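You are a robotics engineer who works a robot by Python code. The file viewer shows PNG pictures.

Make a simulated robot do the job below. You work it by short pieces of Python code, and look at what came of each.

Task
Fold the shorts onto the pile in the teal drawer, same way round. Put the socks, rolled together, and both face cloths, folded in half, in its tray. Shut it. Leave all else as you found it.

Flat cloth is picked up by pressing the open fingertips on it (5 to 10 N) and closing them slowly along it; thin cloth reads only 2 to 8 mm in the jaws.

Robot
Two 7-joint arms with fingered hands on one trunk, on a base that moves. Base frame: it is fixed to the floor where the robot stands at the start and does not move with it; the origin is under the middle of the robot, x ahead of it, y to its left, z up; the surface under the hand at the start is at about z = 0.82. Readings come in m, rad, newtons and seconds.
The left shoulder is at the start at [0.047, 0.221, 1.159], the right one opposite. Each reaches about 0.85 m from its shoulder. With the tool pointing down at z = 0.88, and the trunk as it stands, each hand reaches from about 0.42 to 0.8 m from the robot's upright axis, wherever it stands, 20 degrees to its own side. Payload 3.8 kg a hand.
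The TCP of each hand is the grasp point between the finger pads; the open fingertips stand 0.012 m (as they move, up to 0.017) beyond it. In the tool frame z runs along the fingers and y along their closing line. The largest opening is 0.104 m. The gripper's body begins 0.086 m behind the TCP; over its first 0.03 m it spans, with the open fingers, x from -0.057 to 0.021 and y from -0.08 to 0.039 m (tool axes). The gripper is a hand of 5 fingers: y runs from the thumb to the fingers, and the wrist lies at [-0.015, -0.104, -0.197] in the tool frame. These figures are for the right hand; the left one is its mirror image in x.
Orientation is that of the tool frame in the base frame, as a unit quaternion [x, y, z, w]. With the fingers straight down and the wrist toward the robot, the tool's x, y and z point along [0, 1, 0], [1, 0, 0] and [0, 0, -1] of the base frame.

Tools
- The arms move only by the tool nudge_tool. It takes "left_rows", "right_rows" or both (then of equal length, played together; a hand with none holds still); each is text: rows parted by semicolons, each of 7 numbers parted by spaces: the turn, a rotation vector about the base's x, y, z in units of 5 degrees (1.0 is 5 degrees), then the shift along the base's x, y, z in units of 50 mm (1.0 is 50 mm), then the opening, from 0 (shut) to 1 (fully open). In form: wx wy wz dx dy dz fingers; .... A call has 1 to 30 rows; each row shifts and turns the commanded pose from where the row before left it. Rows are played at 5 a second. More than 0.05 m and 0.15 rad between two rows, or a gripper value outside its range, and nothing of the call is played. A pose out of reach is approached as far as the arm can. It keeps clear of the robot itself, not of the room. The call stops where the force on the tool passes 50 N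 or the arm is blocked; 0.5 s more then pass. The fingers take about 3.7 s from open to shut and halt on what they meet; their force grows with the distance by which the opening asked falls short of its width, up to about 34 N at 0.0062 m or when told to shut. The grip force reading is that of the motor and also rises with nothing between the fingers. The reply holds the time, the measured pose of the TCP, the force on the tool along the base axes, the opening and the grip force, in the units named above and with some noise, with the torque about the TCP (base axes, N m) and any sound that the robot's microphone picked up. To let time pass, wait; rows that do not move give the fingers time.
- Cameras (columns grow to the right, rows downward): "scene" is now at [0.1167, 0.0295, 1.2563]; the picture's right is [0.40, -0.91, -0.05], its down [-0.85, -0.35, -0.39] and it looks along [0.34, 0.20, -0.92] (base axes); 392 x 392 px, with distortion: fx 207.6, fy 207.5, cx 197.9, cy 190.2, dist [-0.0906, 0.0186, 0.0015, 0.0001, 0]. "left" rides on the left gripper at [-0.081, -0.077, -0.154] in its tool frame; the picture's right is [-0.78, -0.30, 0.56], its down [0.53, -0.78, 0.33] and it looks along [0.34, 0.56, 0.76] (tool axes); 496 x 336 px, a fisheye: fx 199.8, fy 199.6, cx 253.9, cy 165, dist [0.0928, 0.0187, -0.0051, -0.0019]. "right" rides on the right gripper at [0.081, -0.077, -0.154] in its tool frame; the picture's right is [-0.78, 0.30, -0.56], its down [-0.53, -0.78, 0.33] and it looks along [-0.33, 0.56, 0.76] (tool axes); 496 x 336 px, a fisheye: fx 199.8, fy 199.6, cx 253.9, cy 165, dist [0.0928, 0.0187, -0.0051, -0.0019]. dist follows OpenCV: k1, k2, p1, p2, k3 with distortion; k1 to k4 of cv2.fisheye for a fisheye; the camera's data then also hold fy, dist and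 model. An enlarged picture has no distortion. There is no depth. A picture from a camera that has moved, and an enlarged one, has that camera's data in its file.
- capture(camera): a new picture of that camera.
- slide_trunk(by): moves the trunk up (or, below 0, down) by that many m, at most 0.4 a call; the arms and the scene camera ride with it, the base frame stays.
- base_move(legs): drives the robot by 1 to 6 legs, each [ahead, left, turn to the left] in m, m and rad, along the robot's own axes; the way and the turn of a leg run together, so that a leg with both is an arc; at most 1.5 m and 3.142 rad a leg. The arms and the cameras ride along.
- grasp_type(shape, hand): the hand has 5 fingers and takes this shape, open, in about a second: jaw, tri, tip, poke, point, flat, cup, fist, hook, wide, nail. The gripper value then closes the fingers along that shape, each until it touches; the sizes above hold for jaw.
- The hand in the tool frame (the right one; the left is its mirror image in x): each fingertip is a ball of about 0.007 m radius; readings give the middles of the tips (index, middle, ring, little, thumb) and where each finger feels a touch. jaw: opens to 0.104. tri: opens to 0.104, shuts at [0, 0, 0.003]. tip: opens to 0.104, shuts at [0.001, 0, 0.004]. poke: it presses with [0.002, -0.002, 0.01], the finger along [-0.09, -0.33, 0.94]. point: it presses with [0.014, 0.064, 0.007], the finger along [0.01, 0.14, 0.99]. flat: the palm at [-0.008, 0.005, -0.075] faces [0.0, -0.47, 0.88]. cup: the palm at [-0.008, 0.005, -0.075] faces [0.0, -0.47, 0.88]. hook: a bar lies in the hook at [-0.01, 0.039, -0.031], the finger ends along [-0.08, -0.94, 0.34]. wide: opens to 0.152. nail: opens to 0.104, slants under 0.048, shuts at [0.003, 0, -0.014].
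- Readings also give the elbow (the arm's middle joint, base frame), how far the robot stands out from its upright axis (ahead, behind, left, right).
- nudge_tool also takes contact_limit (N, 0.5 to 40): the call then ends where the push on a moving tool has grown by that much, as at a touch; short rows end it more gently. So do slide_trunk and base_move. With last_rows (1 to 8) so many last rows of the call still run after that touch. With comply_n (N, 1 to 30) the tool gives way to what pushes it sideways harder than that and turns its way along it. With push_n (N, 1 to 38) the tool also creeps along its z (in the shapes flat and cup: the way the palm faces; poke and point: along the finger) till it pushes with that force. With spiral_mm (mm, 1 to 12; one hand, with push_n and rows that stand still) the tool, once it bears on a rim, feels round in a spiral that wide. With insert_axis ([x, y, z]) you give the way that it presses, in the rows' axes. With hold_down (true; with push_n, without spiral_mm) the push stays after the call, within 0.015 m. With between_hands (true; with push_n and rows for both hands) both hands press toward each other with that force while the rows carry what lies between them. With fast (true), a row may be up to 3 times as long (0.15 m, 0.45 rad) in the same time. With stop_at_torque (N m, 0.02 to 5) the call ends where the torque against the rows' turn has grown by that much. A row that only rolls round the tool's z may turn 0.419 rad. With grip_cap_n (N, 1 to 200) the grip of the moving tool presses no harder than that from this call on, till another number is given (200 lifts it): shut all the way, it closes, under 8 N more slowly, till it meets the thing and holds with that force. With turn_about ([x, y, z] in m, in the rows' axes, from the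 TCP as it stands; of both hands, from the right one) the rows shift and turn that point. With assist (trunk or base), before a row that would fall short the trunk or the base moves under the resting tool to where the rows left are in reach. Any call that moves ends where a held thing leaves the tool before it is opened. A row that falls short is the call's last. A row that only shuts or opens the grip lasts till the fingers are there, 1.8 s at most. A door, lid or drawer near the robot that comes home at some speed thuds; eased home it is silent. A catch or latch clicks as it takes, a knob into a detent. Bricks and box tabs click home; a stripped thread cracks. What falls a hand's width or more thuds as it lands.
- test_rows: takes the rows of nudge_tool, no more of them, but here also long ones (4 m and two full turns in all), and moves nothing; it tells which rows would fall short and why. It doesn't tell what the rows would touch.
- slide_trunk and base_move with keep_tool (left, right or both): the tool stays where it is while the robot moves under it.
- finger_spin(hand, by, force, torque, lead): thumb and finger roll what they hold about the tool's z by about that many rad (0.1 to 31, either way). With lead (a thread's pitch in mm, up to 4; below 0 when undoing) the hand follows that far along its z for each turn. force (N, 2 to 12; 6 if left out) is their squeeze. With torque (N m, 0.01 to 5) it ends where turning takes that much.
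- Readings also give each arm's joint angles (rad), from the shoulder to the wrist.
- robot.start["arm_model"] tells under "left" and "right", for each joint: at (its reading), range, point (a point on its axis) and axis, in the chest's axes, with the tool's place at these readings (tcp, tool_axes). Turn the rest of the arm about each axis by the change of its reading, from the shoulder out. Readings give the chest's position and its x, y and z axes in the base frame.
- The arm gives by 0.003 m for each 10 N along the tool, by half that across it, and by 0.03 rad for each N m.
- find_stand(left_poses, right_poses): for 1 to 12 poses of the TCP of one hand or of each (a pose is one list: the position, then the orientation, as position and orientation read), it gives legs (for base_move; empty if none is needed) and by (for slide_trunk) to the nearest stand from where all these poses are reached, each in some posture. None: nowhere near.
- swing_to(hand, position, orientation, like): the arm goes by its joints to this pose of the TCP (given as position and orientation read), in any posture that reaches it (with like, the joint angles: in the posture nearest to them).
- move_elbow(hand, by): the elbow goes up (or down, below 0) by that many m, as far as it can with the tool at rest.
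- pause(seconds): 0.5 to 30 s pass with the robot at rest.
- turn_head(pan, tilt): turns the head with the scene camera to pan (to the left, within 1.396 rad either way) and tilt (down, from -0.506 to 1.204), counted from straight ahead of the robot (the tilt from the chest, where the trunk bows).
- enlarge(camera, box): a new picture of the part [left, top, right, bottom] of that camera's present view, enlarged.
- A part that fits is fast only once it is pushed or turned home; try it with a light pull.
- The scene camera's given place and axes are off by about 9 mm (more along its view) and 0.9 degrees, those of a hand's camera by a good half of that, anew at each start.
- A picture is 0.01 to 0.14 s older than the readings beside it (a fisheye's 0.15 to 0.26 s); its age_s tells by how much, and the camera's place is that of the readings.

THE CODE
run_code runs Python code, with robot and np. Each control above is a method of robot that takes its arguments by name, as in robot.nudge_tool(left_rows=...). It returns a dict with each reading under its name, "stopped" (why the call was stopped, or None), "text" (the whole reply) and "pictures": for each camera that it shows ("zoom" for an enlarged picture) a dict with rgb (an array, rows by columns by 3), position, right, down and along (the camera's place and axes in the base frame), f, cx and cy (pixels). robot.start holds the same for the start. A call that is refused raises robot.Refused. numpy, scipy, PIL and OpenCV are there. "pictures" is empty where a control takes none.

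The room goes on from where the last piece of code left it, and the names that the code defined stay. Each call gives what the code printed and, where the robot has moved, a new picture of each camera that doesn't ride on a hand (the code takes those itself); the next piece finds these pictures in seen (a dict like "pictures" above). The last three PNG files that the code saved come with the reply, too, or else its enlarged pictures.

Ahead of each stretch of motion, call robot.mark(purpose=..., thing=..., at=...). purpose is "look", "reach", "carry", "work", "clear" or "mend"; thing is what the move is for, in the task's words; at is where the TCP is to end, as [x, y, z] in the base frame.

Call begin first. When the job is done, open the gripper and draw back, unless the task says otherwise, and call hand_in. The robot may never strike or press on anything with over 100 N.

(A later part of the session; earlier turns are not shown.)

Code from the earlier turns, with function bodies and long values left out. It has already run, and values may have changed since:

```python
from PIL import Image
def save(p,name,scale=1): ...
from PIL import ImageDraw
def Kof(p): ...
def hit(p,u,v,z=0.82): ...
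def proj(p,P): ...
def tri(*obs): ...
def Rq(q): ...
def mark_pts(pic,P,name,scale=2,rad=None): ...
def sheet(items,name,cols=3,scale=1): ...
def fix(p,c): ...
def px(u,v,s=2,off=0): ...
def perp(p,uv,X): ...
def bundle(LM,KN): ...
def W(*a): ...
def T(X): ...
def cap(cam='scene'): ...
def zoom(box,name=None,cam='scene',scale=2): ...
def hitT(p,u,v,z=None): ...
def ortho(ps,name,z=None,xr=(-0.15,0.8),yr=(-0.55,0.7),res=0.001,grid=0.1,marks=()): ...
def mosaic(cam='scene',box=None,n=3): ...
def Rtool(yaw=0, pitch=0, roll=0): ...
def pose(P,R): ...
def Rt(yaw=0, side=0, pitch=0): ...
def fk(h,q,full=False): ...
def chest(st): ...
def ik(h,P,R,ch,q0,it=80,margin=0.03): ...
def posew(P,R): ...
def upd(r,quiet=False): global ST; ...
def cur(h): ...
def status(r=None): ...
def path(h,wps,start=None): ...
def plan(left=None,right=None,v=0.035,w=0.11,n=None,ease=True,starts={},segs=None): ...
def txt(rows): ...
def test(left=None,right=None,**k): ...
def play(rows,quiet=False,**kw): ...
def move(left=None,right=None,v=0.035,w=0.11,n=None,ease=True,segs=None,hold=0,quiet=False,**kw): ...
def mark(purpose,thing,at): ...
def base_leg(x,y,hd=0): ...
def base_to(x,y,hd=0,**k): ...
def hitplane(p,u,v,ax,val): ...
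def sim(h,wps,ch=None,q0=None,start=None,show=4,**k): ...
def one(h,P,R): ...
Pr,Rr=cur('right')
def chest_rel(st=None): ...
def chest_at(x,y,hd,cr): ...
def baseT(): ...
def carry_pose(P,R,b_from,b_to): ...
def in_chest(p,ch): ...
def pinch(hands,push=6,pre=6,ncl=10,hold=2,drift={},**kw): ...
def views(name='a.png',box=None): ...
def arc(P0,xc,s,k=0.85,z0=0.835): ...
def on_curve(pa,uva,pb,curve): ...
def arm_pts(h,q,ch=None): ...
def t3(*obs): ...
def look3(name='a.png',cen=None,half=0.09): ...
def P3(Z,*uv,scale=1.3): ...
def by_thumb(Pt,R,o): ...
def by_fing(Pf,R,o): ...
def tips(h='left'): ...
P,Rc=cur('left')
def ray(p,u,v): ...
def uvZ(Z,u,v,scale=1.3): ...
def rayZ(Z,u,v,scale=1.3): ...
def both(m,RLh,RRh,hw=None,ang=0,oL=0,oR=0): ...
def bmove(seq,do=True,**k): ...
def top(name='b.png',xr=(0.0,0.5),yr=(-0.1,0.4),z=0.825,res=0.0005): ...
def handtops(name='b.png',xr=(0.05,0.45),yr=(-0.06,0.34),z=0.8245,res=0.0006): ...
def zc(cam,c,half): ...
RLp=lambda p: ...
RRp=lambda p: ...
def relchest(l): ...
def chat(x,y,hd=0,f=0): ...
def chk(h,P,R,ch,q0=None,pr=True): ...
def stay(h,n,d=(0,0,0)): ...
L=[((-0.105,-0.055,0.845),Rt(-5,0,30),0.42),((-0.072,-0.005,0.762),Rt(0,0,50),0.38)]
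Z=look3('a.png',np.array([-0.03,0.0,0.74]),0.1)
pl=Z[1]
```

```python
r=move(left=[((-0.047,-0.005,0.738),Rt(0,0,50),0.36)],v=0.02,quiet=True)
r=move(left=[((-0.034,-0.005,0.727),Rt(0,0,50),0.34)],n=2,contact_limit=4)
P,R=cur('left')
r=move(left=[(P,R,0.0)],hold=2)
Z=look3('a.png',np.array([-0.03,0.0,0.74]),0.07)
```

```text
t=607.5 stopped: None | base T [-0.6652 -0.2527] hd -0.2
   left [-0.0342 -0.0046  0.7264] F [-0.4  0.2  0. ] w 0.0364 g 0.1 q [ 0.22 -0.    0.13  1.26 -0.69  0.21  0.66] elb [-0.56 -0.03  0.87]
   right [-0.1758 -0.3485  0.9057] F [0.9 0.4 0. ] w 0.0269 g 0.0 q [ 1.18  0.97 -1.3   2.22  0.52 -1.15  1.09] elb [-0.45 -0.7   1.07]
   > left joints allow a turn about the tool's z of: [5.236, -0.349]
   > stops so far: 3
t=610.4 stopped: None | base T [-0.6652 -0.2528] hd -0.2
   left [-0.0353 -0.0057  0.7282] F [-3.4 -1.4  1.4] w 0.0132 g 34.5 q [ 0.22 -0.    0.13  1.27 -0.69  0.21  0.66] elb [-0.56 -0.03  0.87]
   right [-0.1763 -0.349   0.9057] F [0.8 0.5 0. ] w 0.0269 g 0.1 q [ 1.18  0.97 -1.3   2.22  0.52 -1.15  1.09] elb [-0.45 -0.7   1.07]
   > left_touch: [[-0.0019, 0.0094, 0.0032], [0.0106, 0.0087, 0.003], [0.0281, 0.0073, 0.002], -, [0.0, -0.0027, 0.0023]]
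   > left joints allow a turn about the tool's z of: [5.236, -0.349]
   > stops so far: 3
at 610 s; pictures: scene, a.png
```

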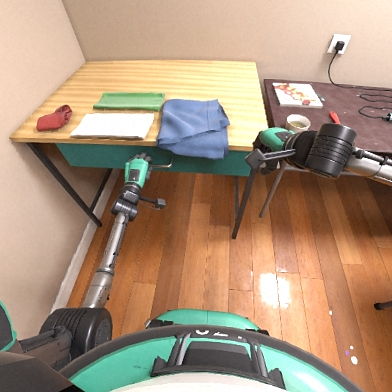

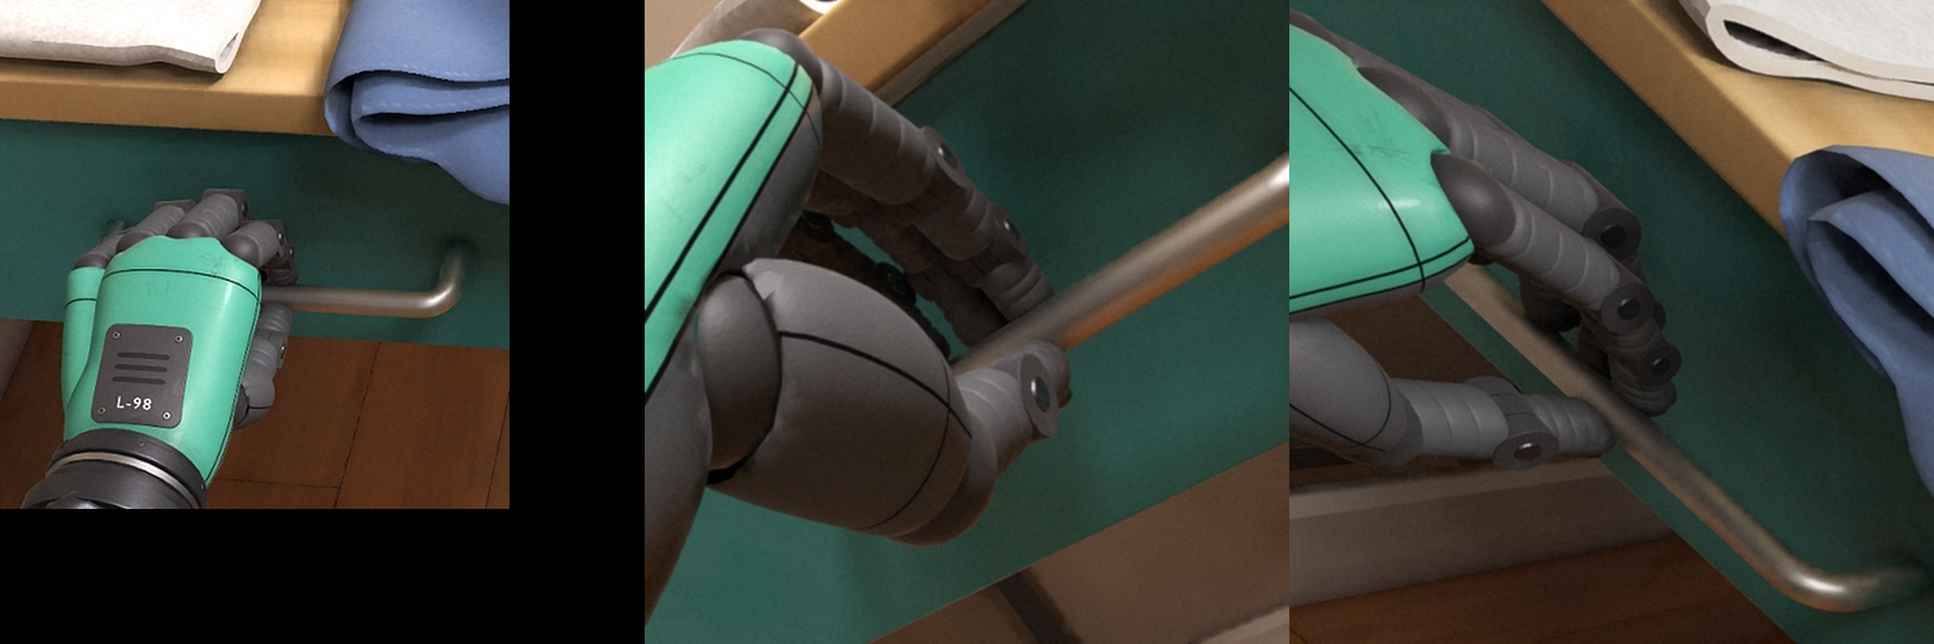

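```python
P,R=cur('left'); X0=P[0]
mark('work','teal drawer',P+[-0.37,0,0])
r=move(left=[(P+[-0.275,0,0],R,0)],v=0.02,comply_n=8)
if not r['stopped']:
    P1,R1=cur('left')
    r=move(left=[(P1+[-0.095,0,0],R1,0)],v=0.02,ease=False,comply_n=8,contact_limit=16)
print(cur('left')[0][0]-X0)
I=top('b.png',xr=(-0.45,0.3),yr=(-0.45,0.45),z=0.70,res=0.0008)
```

```text
t=611.6 stopped: stopped in row 4 (left hand): the held thing left the tool; the commanded pose is now the measured one | base T [-0.6651 -0.2527] hd -0.2
   left [-0.0613 -0.0045  0.7271] F [-0.2  0.  -0.6] w 0.0042 g 33.7 q [ 0.12  0.    0.11  1.38 -0.68  0.2   0.67] elb [-0.59 -0.03  0.87]
   right [-0.1752 -0.3489  0.9052] F [1.3 0.5 0.2] w 0.0269 g 0.0 q [ 1.18  0.97 -1.3   2.22  0.52 -1.15  1.09] elb [-0.45 -0.7   1.07]
   > left joints allow a turn about the tool's z of: [5.061, -0.349]
   > stops so far: 3
   > stopped in row 4 (left hand): the held thing left the tool; the commanded pose is now the measured one
-0.02602531371099668
at 612 s; pictures: scene, b.png
```

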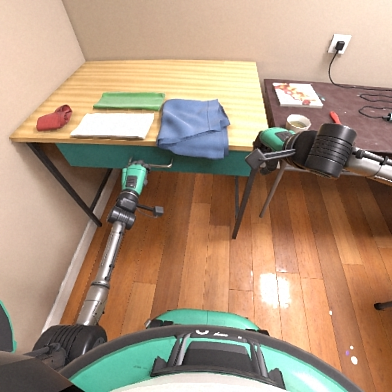

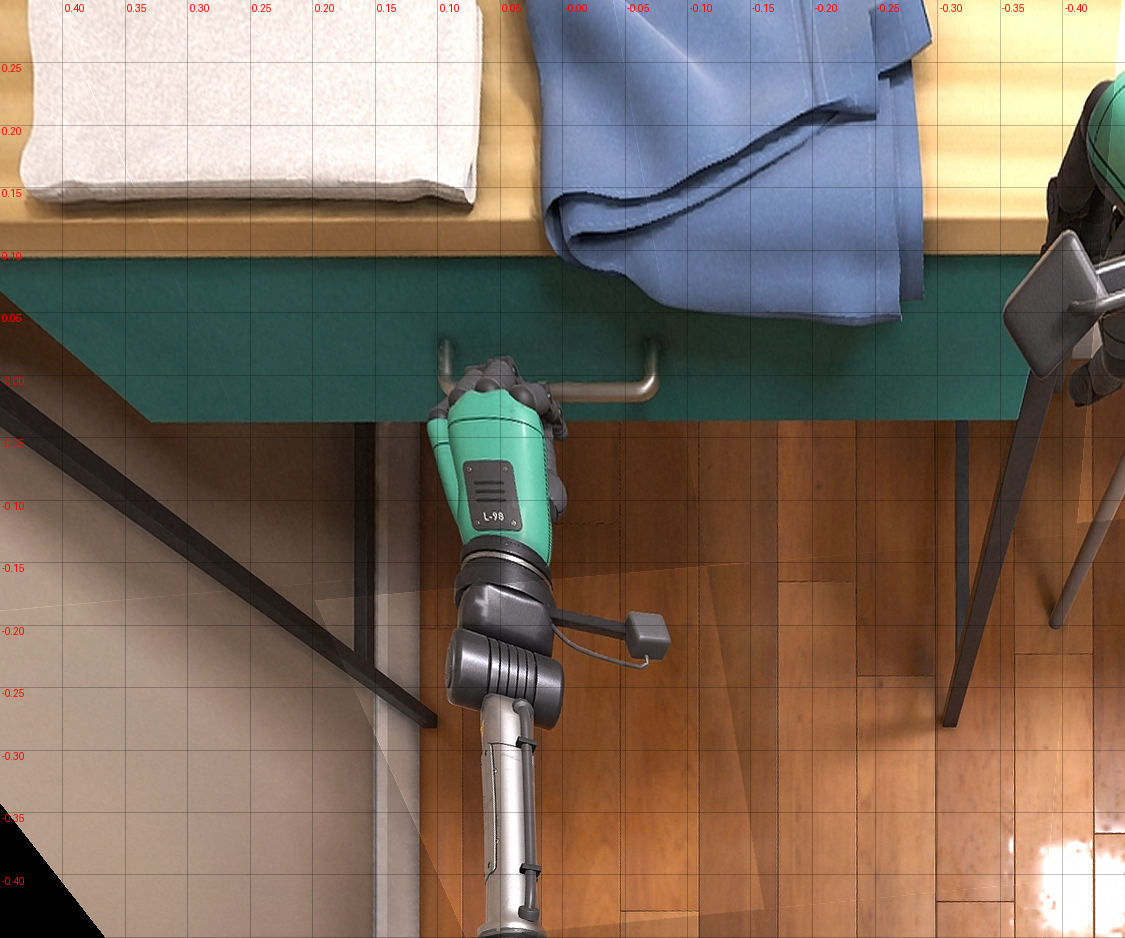

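```python
mark('mend','teal drawer',(-0.025,-0.005,0.722))
R=Rt(0,0,50)
r=move(left=[((-0.058,-0.005,0.745),R,0.25),((-0.047,-0.005,0.738),R,0.33)],segs=[4,2],hold=1,quiet=True)
r=move(left=[((-0.025,-0.005,0.7215),R,0.30)],n=3,contact_limit=4)
P,R_=cur('left')
r=move(left=[(P,R,0.0)],hold=2)
Z=look3('a.png',np.array([-0.03,0.0,0.74]),0.07)
```

```text
t=615.3 stopped: None | base T [-0.6652 -0.2527] hd -0.2
   left [-0.0247 -0.0048  0.7217] F [-0.4  0.1 -0.3] w 0.0316 g 0.1 q [ 0.26 -0.02  0.14  1.21 -0.68  0.22  0.62] elb [-0.55 -0.03  0.87]
   right [-0.1757 -0.3487  0.9054] F [1.1 0.2 0.1] w 0.0269 g 0.1 q [ 1.18  0.97 -1.3   2.22  0.52 -1.15  1.09] elb [-0.45 -0.7   1.07]
   > left joints allow a turn about the tool's z of: [5.236, -0.349]
   > stops so far: 3
t=618.2 stopped: None | base T [-0.6652 -0.2527] hd -0.2
   left [-0.0236 -0.0045  0.7175] F [-0.4  0.6 -8. ] w 0.0053 g 33.7 q [ 0.27 -0.02  0.15  1.19 -0.68  0.23  0.61] elb [-0.55 -0.03  0.87]
   right [-0.1743 -0.3481  0.9049] F [1.3 0.5 0.2] w 0.0269 g 0.1 q [ 1.18  0.97 -1.3   2.22  0.52 -1.15  1.09] elb [-0.45 -0.7   1.07]
   > left_touch: [-, [0.0084, 0.0036, -0.0038], [0.0273, 0.006, -0.0078], [0.0432, 0.0101, -0.0121], [-0.0011, -0.0013, -0.0064]]
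   > left joints allow a turn about the tool's z of: [5.236, -0.349]
   > stops so far: 3
at 618 s; pictures: scene, a.png
```

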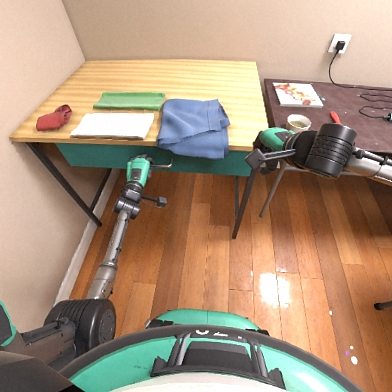

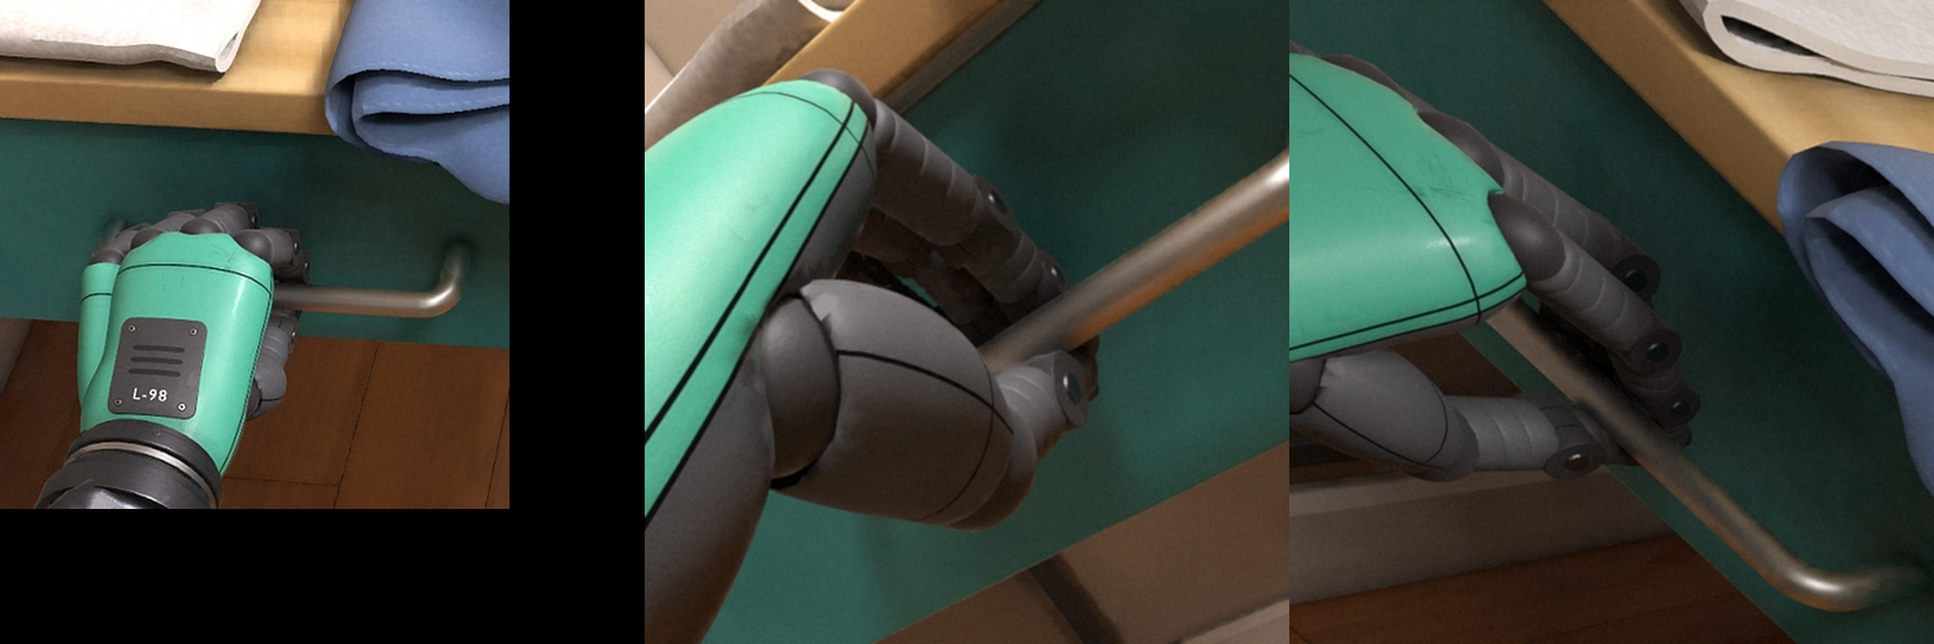

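```python
P,R=cur('left'); X0=P[0]
mark('work','teal drawer',P+[-0.37,0,0])
r=move(left=[(P+[-0.02,0,-0.003],R,0),(P+[-0.28,0,-0.003],R,0)],segs=[2.5,13],comply_n=8)
if not r['stopped']:
    P1,R1=cur('left')
    r=move(left=[(P1+[-0.095,0,0],R1,0)],v=0.02,ease=False,comply_n=8,contact_limit=16)
print(cur('left')[0][0]-X0)
I=top('b.png',xr=(-0.45,0.3),yr=(-0.45,0.45),z=0.70,res=0.0008)
```

```text
t=622.0 stopped: None | base T [-0.6652 -0.2527] hd -0.2
   left [-0.2992 -0.0043  0.7164] F [ 8.8  3.  -5.9] w 0.0028 g 34.2 q [-0.62 -0.12  0.2   1.9  -0.58  0.45  0.56] elb [-0.8  -0.06  0.93]
   right [-0.1744 -0.3481  0.9046] F [ 1.2  0.4 -0.2] w 0.0269 g 0.0 q [ 1.18  0.97 -1.3   2.22  0.52 -1.15  1.09] elb [-0.45 -0.7   1.07]
   > left_touch: [[-0.0049, 0.0064, -0.0038], [0.0105, 0.0045, -0.0044], [0.0292, 0.0084, -0.0071], [0.0429, 0.0098, -0.0122], [-0.0013, -0.0003, -0.0059]]
   > left joints allow a turn about the tool's z of: [1.745, -0.175]
   > stops so far: 3
t=626.2 stopped: None | base T [-0.6652 -0.2527] hd -0.2
   left [-0.3933 -0.0034  0.716 ] F [ 9.6  3.6 -6.9] w 0.0025 g 34.2 q [-0.86 -0.19  0.24  1.95 -0.52  0.67  0.5 ] elb [-0.84 -0.08  0.98]
   right [-0.1745 -0.3479  0.9048] F [ 1.3  0.5 -0.1] w 0.0269 g 0.0 q [ 1.18  0.97 -1.3   2.22  0.52 -1.15  1.09] elb [-0.45 -0.7   1.07]
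   > left_touch: [[-0.0063, 0.0067, -0.0046], [0.0106, 0.0054, -0.0051], [0.0292, 0.0075, -0.0069], [0.0425, 0.0105, -0.0118], [-0.001, 0.0003, -0.0057]]
   > left joints allow a turn about the tool's z of: [3.142, 0.0]
   > stops so far: 3
-0.3697563480828765
at 626 s; pictures: scene, b.png
```

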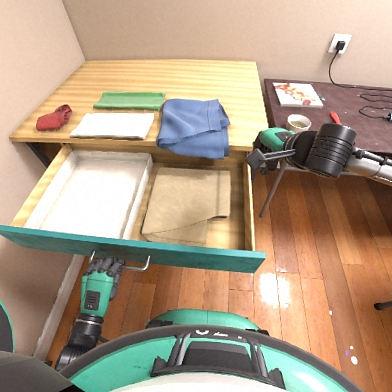

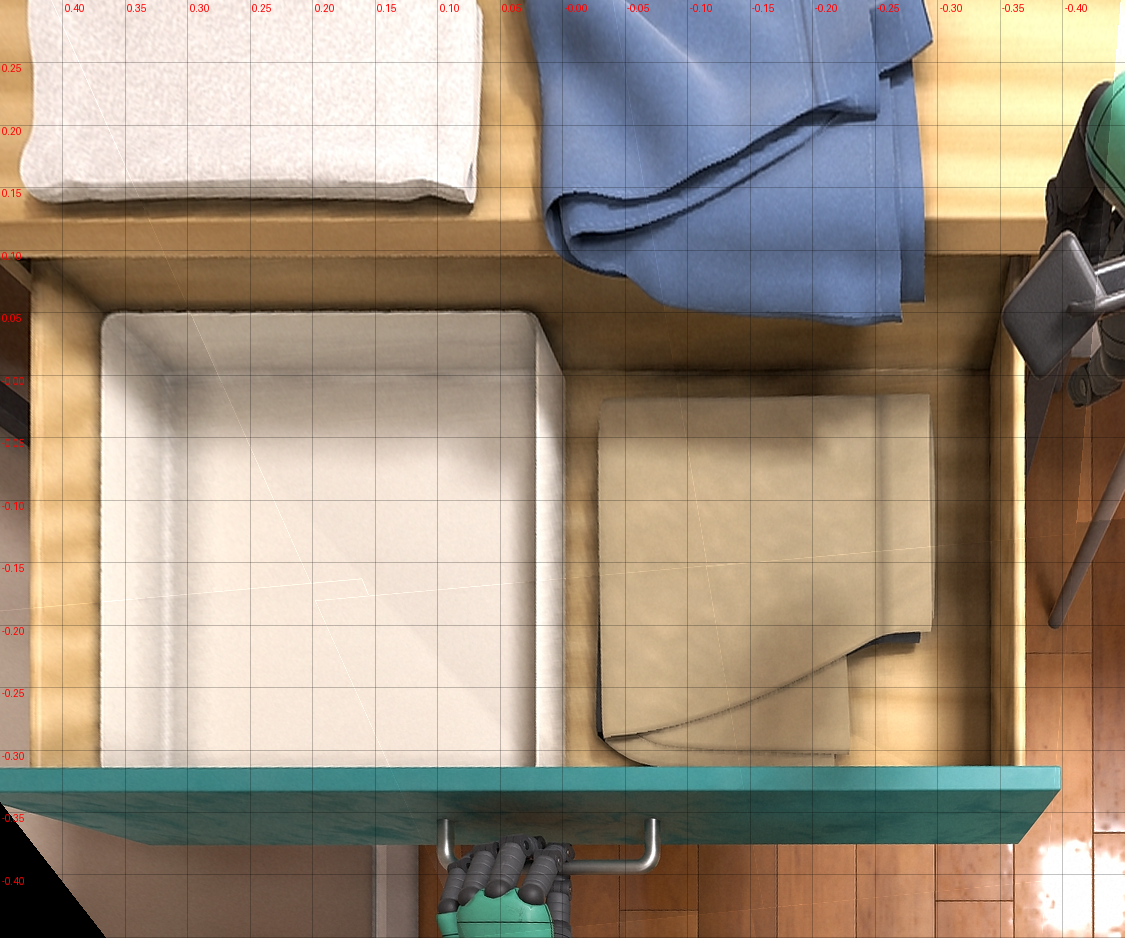

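```python
p=cap(); Zs=zoom([120,140,280,300],'a.png',scale=3)
def drape(pathf,L=0.265,c=0.032,mu=0.5,Tt=4.0,n=28,x0=-0.015,zp=0.71):
    ds=L/n; g=9.81; B=g*c**3
    X=np.stack([x0+ds*np.arange(n+1),np.full(n+1,0.825)],1); V=np.zeros_like(X)
    ks=400.; dt=1e-4; out=[]; steps=int((Tt+0.8)/dt); m=ds
    for k in range(steps):
        u=min(k*dt/Tt,1); h=pathf(u)
        d=np.diff(X,axis=0); l=np.linalg.norm(d,axis=1,keepdims=True); e=d/l
        f=ks*(l/ds-1)*e*1.0; F=np.zeros_like(X); F[:-1]+=f; F[1:]-=f
        K=(X[2:]-2*X[1:-1]+X[:-2])*B/ds**3; F[2:]-=K; F[1:-1]+=2*K; F[:-2]-=K
        F[:,1]-=m*g; F-=m*3.0*V
        dv=np.diff(V,axis=0); fd=0.15*np.sum(dv*e,1,keepdims=True)*e; F[:-1]+=fd; F[1:]-=fd
        # table slab (rounded by cloth half thickness), pile, back wall
        Cp=np.stack([np.maximum(X[:,0],-0.008),np.clip(X[:,1],0.797,0.8155)],1); dd=X-Cp; dist=np.linalg.norm(dd,axis=1)+1e-9
        for pen,nr in((0.0095-dist,dd/dist[:,None]),(zp-X[:,1],np.tile([0,1.],(n+1,1))),(X[:,0]-0.02-(X[:,1]>0.78)*9,np.tile([-1.,0],(n+1,1)))):
            N=np.maximum(pen,0)*m*4e4; N=np.maximum(N-(pen>0)*m*150*np.sum(V*nr,1),0); tg=np.stack([-nr[:,1],nr[:,0]],1); vt=np.sum(V*tg,1)
            F+=N[:,None]*nr-(mu*N*np.tanh(vt/0.01))[:,None]*tg
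        V+=F/m*dt; X+=V*dt; X[0]=h; V[0]=0
        if k%int(0.2/dt)==0: out.append(X.copy())
    return out
def mk(pts):
    pts=np.array(pts); s=np.concatenate([[0],np.cumsum(np.linalg.norm(np.diff(pts,axis=0),axis=1))]); s/=s[-1]
    return lambda u:np.array([np.interp(u,s,pts[:,0]),np.interp(u,s,pts[:,1])])
paths={'B1':[(-0.015,0.825),(-0.03,0.84),(-0.13,0.84),(-0.277,0.735)],'B2':[(-0.015,0.825),(-0.03,0.835),(-0.277,0.735)],'B3':[(-0.015,0.825),(-0.04,0.85),(-0.19,0.85),(-0.265,0.78),(-0.277,0.735)]}
I=Image.new('RGB',(1500,800),'white'); D=ImageDraw.Draw(I)
import time; t0=time.time()
for j,c in enumerate((0.032,0.05)):
  for i,(nm,pp) in enumerate(paths.items()):
    o=drape(mk(pp),c=c,Tt=2.6); f=lambda X:[(i*500+(x+0.3)*900,j*400+(0.95-z)*900) for x,z in X]
    D.rectangle(f([(-0.011,0.8185),(0.25,0.794)]),outline='brown'); D.line(f([(-0.315,0.705),(-0.017,0.705)]),fill='orange')
    for k,X in enumerate(o): D.line(f(X),fill=(int(255*k/len(o)),0,255-int(255*k/len(o))))
    print(nm,c,o[-1][-1],time.time()-t0)
I.save('b.png')
```

```text
B1 0.032 [-0.0191  0.7098] 4.304801940917969
B2 0.032 [-0.0191  0.7098] 8.563385963439941
B3 0.032 [-0.0296  0.7098] 12.651180267333984
B1 0.05 [-0.0172  0.7098] 16.71966290473938
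B2 0.05 [-0.0172  0.7098] 20.840452432632446
B3 0.05 [-0.0172  0.7098] 24.9156596660614
at 626 s; pictures: a.png, b.png
```

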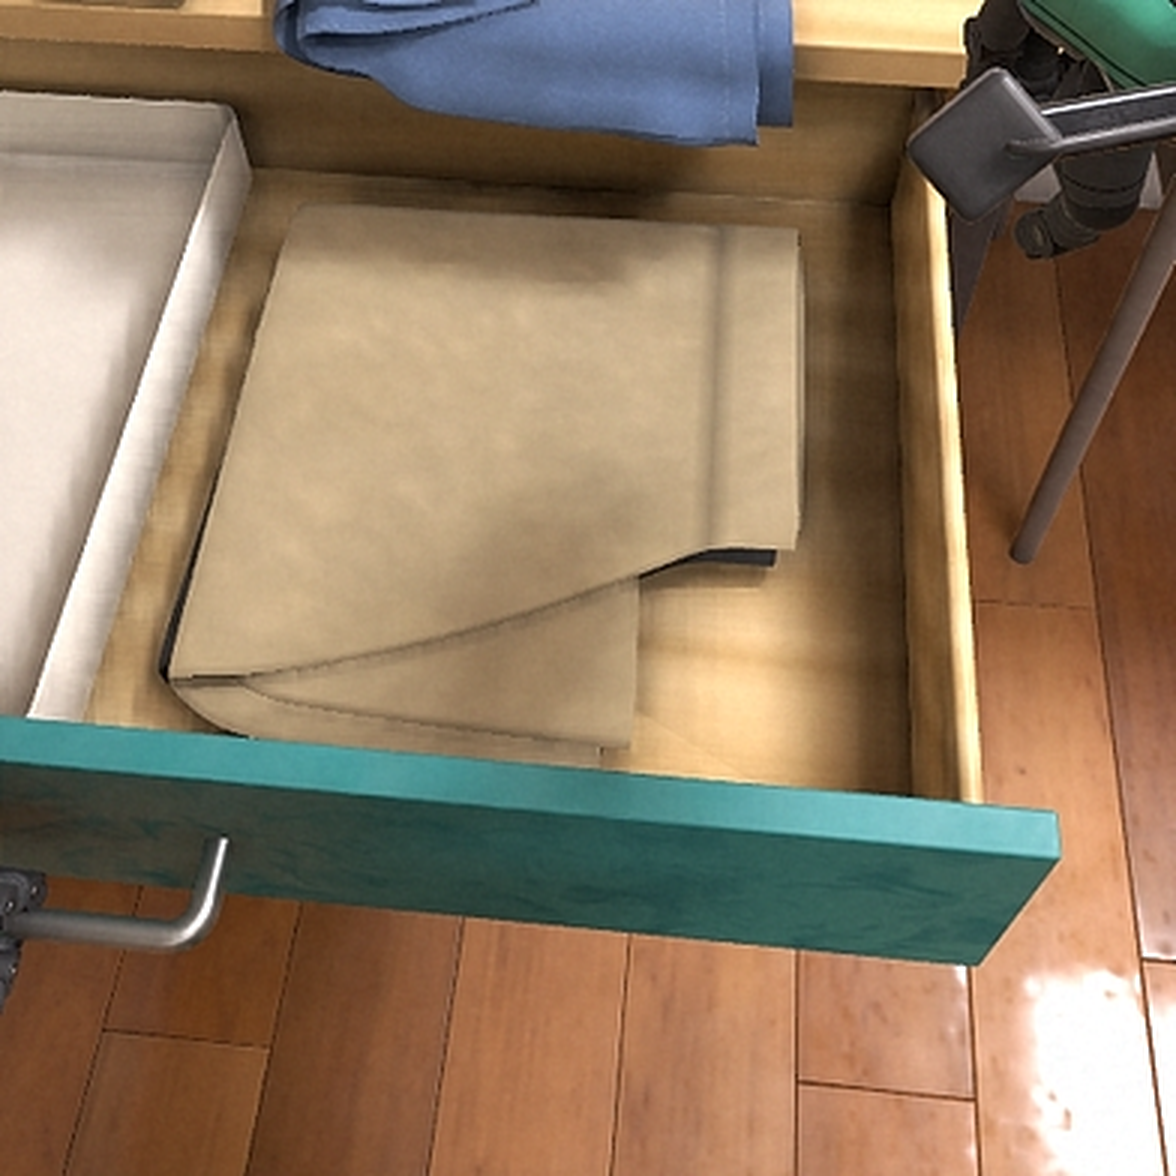

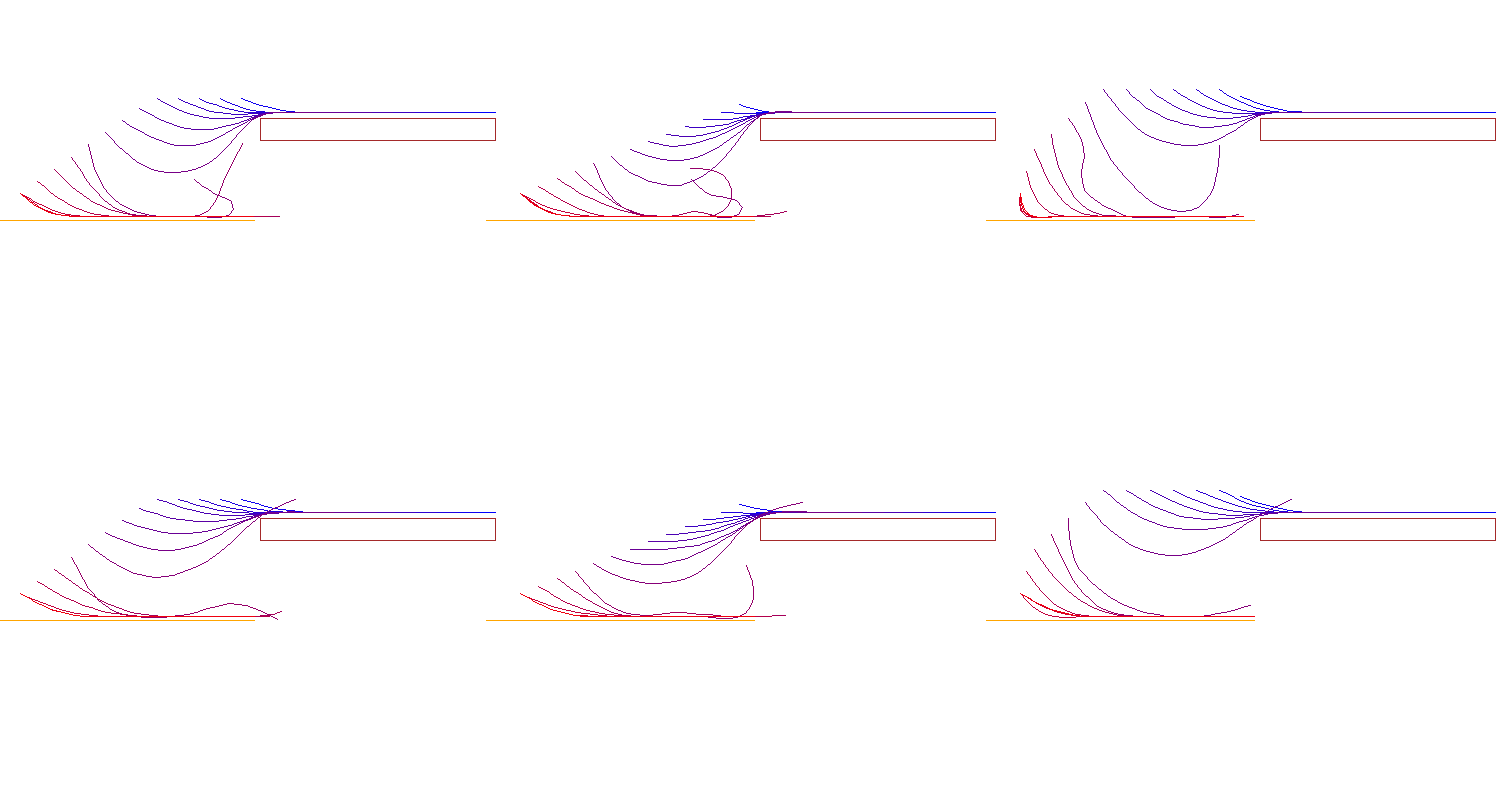

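```python
p=cap()
print('panel top inner/outer',hitT(Zs,600,750,z=0.79),hitT(Zs,600,805,z=0.79), 'bottom',hitT(Zs,600,935,z=0.66))
TL=lambda p:Rt(-22,0,p); TR=lambda p:Rt(22,0,p)
P,R=cur('left')
Lrel=[(P+[0,0,0.003],R,0.3),((-0.424,-0.003,0.745),Rt(0,0,50),0.35),((-0.425,0.0,0.80),Rt(-3,0,42),0.4),((-0.39,0.0,0.875),Rt(-8,0,35),0.45),((-0.22,-0.035,0.875),Rt(-18,0,42),0.45),by_thumb((-0.085,-0.075,0.795),TL(45),0.45)]
q,e=sim('left',Lrel,show=3)
Lc=[by_thumb((-0.024,-0.095,0.795),TL(45),0.45),by_thumb((-0.022,-0.095,0.834),TL(45),0.45),by_thumb((0.014,-0.082,0.835),TL(45),0.45),by_thumb((0.014,-0.082,0.838),TL(45),0.0),
    ((-0.13,-0.084,0.848),TL(28),0),((-0.22,-0.086,0.77),TL(5),0),((-0.242,-0.087,0.732),TL(-5),0)]
q,e=sim('left',Lc,q0=q,start=Lrel[-1],show=4)
Rr=[((-0.16,-0.30,0.885),Rt(20,0,30),0.4),by_thumb((-0.095,-0.262,0.775),TR(45),0.45)]
q,e=sim('right',Rr,show=3)
Rc=[by_thumb((-0.026,-0.238,0.775),TR(45),0.45),by_thumb((-0.023,-0.238,0.834),TR(45),0.45),by_thumb((-0.018,-0.238,0.836),TR(45),0.0),
    ((-0.165,-0.24,0.848),TR(28),0),((-0.255,-0.242,0.77),TR(5),0),((-0.277,-0.243,0.732),TR(-5),0)]
q,e=sim('right',Rc,q0=q,start=Rr[-1],show=4)
```

```text
panel top inner/outer [-0.641  -0.4998  0.79  ] [-0.6631 -0.4917  0.79  ] bottom [-0.7569 -0.5379  0.66  ]
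0 [-0.3933 -0.0034  0.716 ] e 0.000 [-0.86 -0.2   0.24  1.94 -0.52  0.67  0.5 ] elb [-0.84 -0.08  0.98]
3 [-0.3933 -0.0034  0.7168] e 0.000 [-0.86 -0.2   0.24  1.95 -0.52  0.67  0.5 ] elb [-0.84 -0.08  0.98]
6 [-0.4236 -0.003   0.7431] e 0.000 [-1.   -0.23  0.24  2.06 -0.5   0.7   0.51] elb [-0.87 -0.09  1.01]
8 [-0.4241  0.      0.8113] e 0.004 [-1.12 -0.37  0.34  2.42 -1.12  0.62  1.16] elb [-0.87 -0.13  1.05]
9 [-0.4115  0.      0.8513] e 0.026 [-1.12 -0.29  0.37  2.48 -1.18  0.59  1.3 ] elb [-0.88 -0.1   1.04]
10 [-0.3921  0.      0.8747] e 0.049 [-1.12  0.06  0.38  2.48 -1.04  0.36  1.36] elb [-0.89 -0.    1.04]
11 [-0.3686 -0.0018  0.875 ] e 0.042 [-1.12  0.37  0.35  2.48 -0.57  0.13  1.03] elb [-0.87  0.09  1.05]
12 [-0.3367 -0.0074  0.875 ] e 0.029 [-1.02  0.53  0.32  2.48  0.09 -0.01  0.44] elb [-0.83  0.13  1.03]
13 [-0.2999 -0.0154  0.875 ] e 0.012 [-0.86  0.57  0.27  2.48  0.23 -0.15  0.31] elb [-0.81  0.14  1.  ]
15 [-0.2262 -0.0334  0.875 ] e 0.000 [-0.51  0.67  0.1   2.35  0.26 -0.26  0.34] elb [-0.73  0.16  0.96]
18 [-0.1319 -0.0601  0.8533] e 0.000 [-0.05  0.68 -0.21  2.02  0.29 -0.24  0.32] elb [-0.63  0.15  0.93]
21 [-0.0657 -0.0828  0.8186] e 0.000 [ 0.25  0.61 -0.43  1.69  0.32 -0.12  0.29] elb [-0.56  0.13  0.92]
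Traceback (most recent call last):
  File "code212", line 9, in <module>
    q,e=sim('left',Lc,q0=q,start=Lrel[-1],show=4)
        ~~~^^^^^^^^^^^^^^^^^^^^^^^^^^^^^^^^^^^^^^
  File "code16", line 9, in sim
    o=plan(**{h:wps},starts={h:start} if start else {},**k)[h]; q=np.array(ST[h+'_joint angles'] if q0 is None else q0); ch=ch or chest(ST); worst=0
      ~~~~^^^^^^^^^^^^^^^^^^^^^^^^^^^^^^^^^^^^^^^^^^^^^^^^^
  File "code11", line 28, in plan
    H={h:path(h,x,starts.get(h)) for h,x in(('left',left),('right',right)) if x}
         ~~~~^^^^^^^^^^^^^^^^^^^
  File "code11", line 23, in path
    P0,R0=start if start else cur(h); Ps=[P0];Rs=[R0];Os=[OPEN[h]]
    ^^^^^
ValueError: too many values to unpack (expected 2)
at 626 s; pictures: none, as the robot has not moved
```

```python
s_=Zs['rgb'].shape[1]/1176
print('panel top inner/outer',hitT(Zs,600*s_,765*s_,z=0.79),hitT(Zs,600*s_,805*s_,z=0.79), 'bottom',hitT(Zs,600*s_,935*s_,z=0.66))
Lrel=[(P+[0,0,0.003],R,0.3),((-0.424,-0.003,0.745),Rt(0,0,52),0.35),((-0.42,0.01,0.80),Rt(-3,0,64),0.4),((-0.375,0.01,0.862),Rt(-8,0,70),0.45),((-0.22,-0.03,0.875),Rt(-18,0,52),0.45),by_thumb((-0.085,-0.075,0.795),TL(45),0.45)]
q,e=sim('left',Lrel,show=2)
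q,e=sim('left',Lc,q0=q,start=Lrel[-1][:2],show=4)
Rr=[((-0.16,-0.30,0.885),Rt(20,0,30),0.4),by_thumb((-0.095,-0.262,0.775),TR(45),0.45)]
q,e=sim('right',Rr,show=3)
Rc=[by_thumb((-0.026,-0.238,0.775),TR(45),0.45),by_thumb((-0.023,-0.238,0.834),TR(45),0.45),by_thumb((-0.018,-0.238,0.836),TR(45),0.0),
    ((-0.165,-0.24,0.848),TR(28),0),((-0.255,-0.242,0.77),TR(5),0),((-0.277,-0.243,0.732),TR(-5),0)]
q,e=sim('right',Rc,q0=q,start=Rr[-1][:2],show=4)
t=test(left=Lrel)
```

```text
panel top inner/outer [-0.3453 -0.2213  0.79  ] [-0.3591 -0.2225  0.79  ] bottom [-0.3664 -0.2227  0.66  ]
0 [-0.3933 -0.0034  0.716 ] e 0.000 [-0.86 -0.2   0.24  1.94 -0.52  0.67  0.5 ] elb [-0.84 -0.08  0.98]
2 [-0.3933 -0.0034  0.7163] e 0.000 [-0.86 -0.2   0.24  1.95 -0.52  0.67  0.5 ] elb [-0.84 -0.08  0.98]
4 [-0.3933 -0.0034  0.7177] e 0.000 [-0.86 -0.2   0.24  1.95 -0.52  0.67  0.5 ] elb [-0.84 -0.08  0.98]
6 [-0.4233 -0.0031  0.7424] e 0.000 [-0.98 -0.24  0.25  2.03 -0.49  0.75  0.5 ] elb [-0.86 -0.09  1.01]
8 [-0.4204  0.0099  0.7965] e 0.000 [-0.98 -0.21  0.31  2.05 -0.41  0.93  0.52] elb [-0.86 -0.08  1.01]
10 [-0.3847  0.01    0.8572] e 0.000 [-0.95 -0.14  0.32  2.19 -0.41  0.88  0.61] elb [-0.86 -0.06  1.  ]
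12 [-0.3277  0.0026  0.8694] e 0.000 [-0.85  0.04  0.29  2.26 -0.48  0.6   0.73] elb [-0.85 -0.01  0.97]
14 [-0.2575 -0.0183  0.8743] e 0.000 [-0.66  0.36  0.18  2.28 -0.55  0.21  0.92] elb [-0.79  0.08  0.95]
16 [-0.1923 -0.0384  0.8728] e 0.000 [-0.38  0.67 -0.02  2.19 -0.5  -0.06  1.06] elb [-0.71  0.15  0.94]
18 [-0.131  -0.0587  0.8541] e 0.000 [-0.04  0.76 -0.28  1.99 -0.43 -0.14  1.09] elb [-0.63  0.17  0.94]
20 [-0.0774 -0.0783  0.8258] e 0.000 [ 0.25  0.72 -0.5   1.75 -0.38 -0.13  1.08] elb [-0.57  0.15  0.93]
21 [-0.0657 -0.0828  0.8186] e 0.000 [ 0.31  0.7  -0.54  1.69 -0.38 -0.12  1.08] elb [-0.55  0.15  0.93]
0 [-0.0657 -0.0828  0.8186] e 0.000 [ 0.31  0.7  -0.54  1.69 -0.38 -0.12  1.08] elb [-0.55  0.15  0.93]
4 [-0.0232 -0.0978  0.8186] e 0.000 [ 0.48  0.63 -0.64  1.53 -0.35 -0.11  1.07] elb [-0.51  0.13  0.94]
8 [-0.0036 -0.1028  0.8466] e 0.000 [ 0.61  0.67 -0.75  1.52 -0.28 -0.16  1.1 ] elb [-0.49  0.14  0.95]
12 [ 0.0312 -0.0858  0.8545] e 0.000 [ 0.75  0.66 -0.82  1.37 -0.22 -0.09  1.11] elb [-0.46  0.13  0.97]
16 [ 0.0192 -0.0836  0.8451] e 0.000 [ 0.69  0.66 -0.78  1.4  -0.25 -0.08  1.1 ] elb [-0.47  0.13  0.96]
20 [-0.1063 -0.0839  0.8478] e 0.000 [ 0.72  1.08 -1.04  1.96  0.02 -0.46  1.14] elb [-0.52  0.22  1.03]
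24 [-0.2105 -0.0857  0.7828] e 0.000 [ 0.8   1.15 -1.23  2.14  0.38 -0.75  0.93] elb [-0.52  0.23  1.05]
27 [-0.242 -0.087  0.732] e 0.000 [ 0.83  1.06 -1.31  2.04  0.56 -0.89  0.81] elb [-0.5   0.21  1.04]
0 [-0.1745 -0.3479  0.9048] e 0.000 [ 1.18  0.97 -1.3   2.22  0.52 -1.15  1.09] elb [-0.45 -0.7   1.07]
3 [-0.1662 -0.3124  0.8933] e 0.000 [ 1.06  0.93 -1.34  2.23  0.1  -1.01  1.25] elb [-0.46 -0.69  1.05]
6 [-0.1313 -0.2766  0.8542] e 0.000 [ 0.9   0.78 -1.36  2.   -0.38 -0.83  1.46] elb [-0.45 -0.66  1.  ]
9 [-0.0757 -0.2542  0.7986] e 0.000 [ 0.79  0.57 -1.3   1.6  -0.84 -0.63  1.77] elb [-0.45 -0.61  0.96]
0 [-0.0757 -0.2542  0.7986] e 0.000 [ 0.79  0.57 -1.3   1.6  -0.84 -0.63  1.77] elb [-0.45 -0.61  0.96]
4 [-0.0054 -0.2302  0.8091] e 0.000 [ 0.92  0.39 -1.28  1.31 -0.81 -0.51  1.79] elb [-0.41 -0.56  0.97]
8 [-0.0053 -0.2318  0.8526] e 0.000 [ 0.99  0.45 -1.3   1.44 -0.6  -0.56  1.64] elb [-0.4  -0.57  0.99]
12 [-0.0138 -0.2363  0.8431] e 0.000 [ 0.96  0.47 -1.3   1.46 -0.64 -0.56  1.66] elb [-0.41 -0.58  0.98]
16 [-0.1434 -0.2396  0.8477] e 0.000 [ 1.01  0.68 -1.44  1.98 -0.18 -0.94  1.36] elb [-0.43 -0.63  1.01]
20 [-0.2458 -0.2417  0.7823] e 0.000 [ 0.99  0.66 -1.52  2.09  0.16 -1.18  1.23] elb [-0.43 -0.63  1.  ]
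23 [-0.277 -0.243  0.732] e 0.000 [ 0.98  0.58 -1.54  1.98  0.36 -1.21  1.16] elb [-0.42 -0.61  0.99]
21 rows: every row is in reach
left fingertips at the last pose, as now bent (base frame): [[0.272, 0.073, 0.823], [0.273, 0.09, 0.822], [0.278, 0.107, 0.825], [0.28, 0.122, 0.839], [0.266, 0.081, 0.819]]
at 626 s; pictures: scene
```

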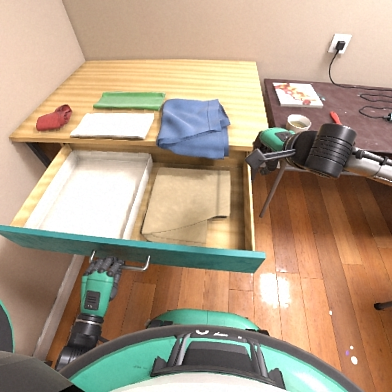

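```python
P,R=cur('left'); PR,RR=cur('right')
mark('clear','teal drawer',(-0.375,0.01,0.862))
La=[(P+[0,0,0.004],R,0.3),((-0.422,-0.003,0.745),Rt(0,0,52),0.35)]
r=move(left=La,segs=[5,2],quiet=True)
mark('reach','shorts',by_thumb((-0.085,-0.075,0.795),TL(45),0.45)[0])
Lb=[((-0.42,0.01,0.80),Rt(-2,0,64),0.4),((-0.375,0.01,0.866),Rt(-4,0,70),0.45),((-0.21,-0.035,0.882),Rt(-10,0,50),0.45),by_thumb((-0.085,-0.075,0.797),TL(45),0.45)]
Rb=[(PR+[0,0.003,0],RR,0.3),(PR+[0,0.012,0],Rt(16,0,15),0.35),((-0.16,-0.30,0.885),Rt(20,0,30),0.42),by_thumb((-0.095,-0.262,0.777),TR(45),0.45)]
sim('left',Lb,show=2)
t=test(left=Lb,right=Rb)
if 'every row' in t['text'] and not r['stopped']: r=move(left=Lb,right=Rb)
Z=look3('a.png',np.array([-0.03,-0.16,0.815]),0.14)
```

```text
0 [-0.4284 -0.0038  0.7472] e 0.000 [-1.04 -0.06  0.15  2.05 -0.18  0.68  0.26] elb [-0.88 -0.04  1.02]
2 [-0.4238  0.0083  0.7839] e 0.000 [-1.04 -0.04  0.19  2.05 -0.15  0.83  0.28] elb [-0.88 -0.04  1.02]
4 [-0.399   0.01    0.8443] e 0.000 [-1.04 -0.01  0.22  2.18 -0.13  0.84  0.32] elb [-0.88 -0.03  1.02]
6 [-0.3502  0.0073  0.8713] e 0.000 [-0.96  0.06  0.22  2.28 -0.14  0.63  0.36] elb [-0.86 -0.01  1.  ]
8 [-0.2851 -0.0105  0.879 ] e 0.000 [-0.78  0.21  0.16  2.35 -0.17  0.24  0.42] elb [-0.83  0.04  0.96]
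10 [-0.2174 -0.0327  0.882 ] e 0.000 [-0.5   0.41  0.05  2.32 -0.14 -0.14  0.49] elb [-0.75  0.09  0.92]
12 [-0.1574 -0.0514  0.8723] e 0.000 [-0.21  0.56 -0.1   2.15 -0.05 -0.23  0.53] elb [-0.68  0.12  0.91]
14 [-0.0995 -0.0708  0.8434] e 0.000 [ 0.08  0.63 -0.31  1.89  0.04 -0.19  0.54] elb [-0.6   0.14  0.92]
16 [-0.0657 -0.0828  0.8206] e 0.000 [ 0.27  0.65 -0.46  1.7   0.1  -0.12  0.54] elb [-0.56  0.14  0.92]
16 rows: every row is in reach
left fingertips at the last pose, as now bent (base frame): [[0.291, 0.071, 0.836], [0.296, 0.087, 0.836], [0.298, 0.103, 0.839], [0.294, 0.12, 0.848], [0.258, 0.087, 0.8]]
right fingertips at the last pose, as now bent (base frame): [[0.295, -0.075, 0.812], [0.303, -0.09, 0.812], [0.309, -0.106, 0.815], [0.309, -0.122, 0.825], [0.271, -0.095, 0.785]]
t=633.5 stopped: None | base T [-0.6652 -0.2527] hd -0.2
   left [-0.066  -0.0824  0.8208] F [-0.3 -0.1 -0.4] w 0.0465 g 0.1 q [ 0.24  0.6  -0.41  1.69  0.48 -0.11  0.11] elb [-0.57  0.12  0.92]
   right [-0.0761 -0.2543  0.8005] F [1.  0.1 0.1] w 0.0454 g 0.1 q [ 0.78  0.57 -1.28  1.61 -0.83 -0.62  1.74] elb [-0.45 -0.6   0.96]
   > left joints allow a turn about the tool's z of: [4.887, -0.524]
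   > right joints allow a turn about the tool's z of: [2.618, -5.411]
   > stops so far: 3
at 633 s; pictures: scene, a.png
```

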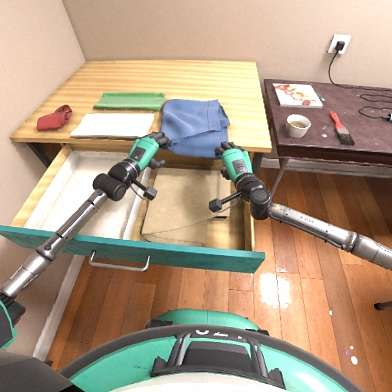

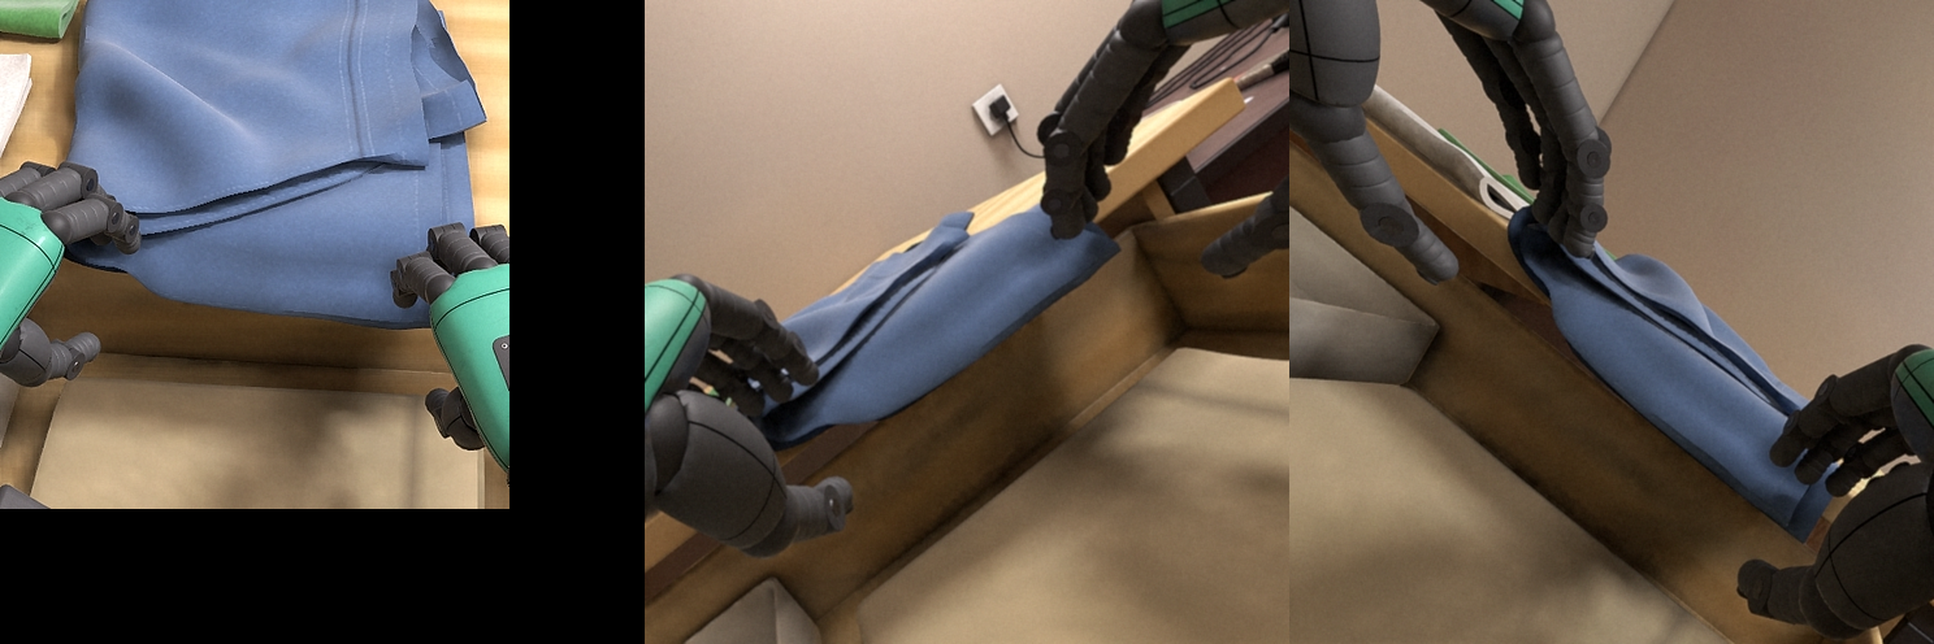

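```python
print('lower corner',P3(Z,(1121,248),(1805,543)))
print('left bottom edge kink',P3(Z,(133,274),(832,425),(1552,300)))
print('fold bottom',P3(Z,(778,450),(1515,250)))
tips('left'); tips('right')
Z2=[zc('scene',(-0.02,-0.09,0.825),0.06),zc('left',(-0.02,-0.09,0.825),0.05),zc('right',(-0.02,-0.09,0.825),0.05)]
sheet(Z2,'a.png',3,1.3)
Z3=[zc('scene',(-0.03,-0.24,0.81),0.06),zc('left',(-0.03,-0.24,0.81),0.05),zc('right',(-0.03,-0.24,0.81),0.05)]
sheet(Z3,'b.png',3,1.3)
```

```text
lower corner (array([-0.045 , -0.2783,  0.7875]), [0.0001, 0.0001])
left bottom edge kink (array([-0.0411, -0.0907,  0.808 ]), [0.0033, 0.002, 0.0034])
fold bottom (array([-0.0524, -0.0636,  0.8175]), [0.0, 0.0])
index [-0.0463 -0.0968  0.8396] middle [-0.039  -0.081   0.8401] thumb [-0.0835 -0.0742  0.7961]
index [-0.056  -0.2391  0.8183] middle [-0.0497 -0.2557  0.8189] thumb [-0.0944 -0.2616  0.7761]
at 633 s; pictures: a.png, b.png
```

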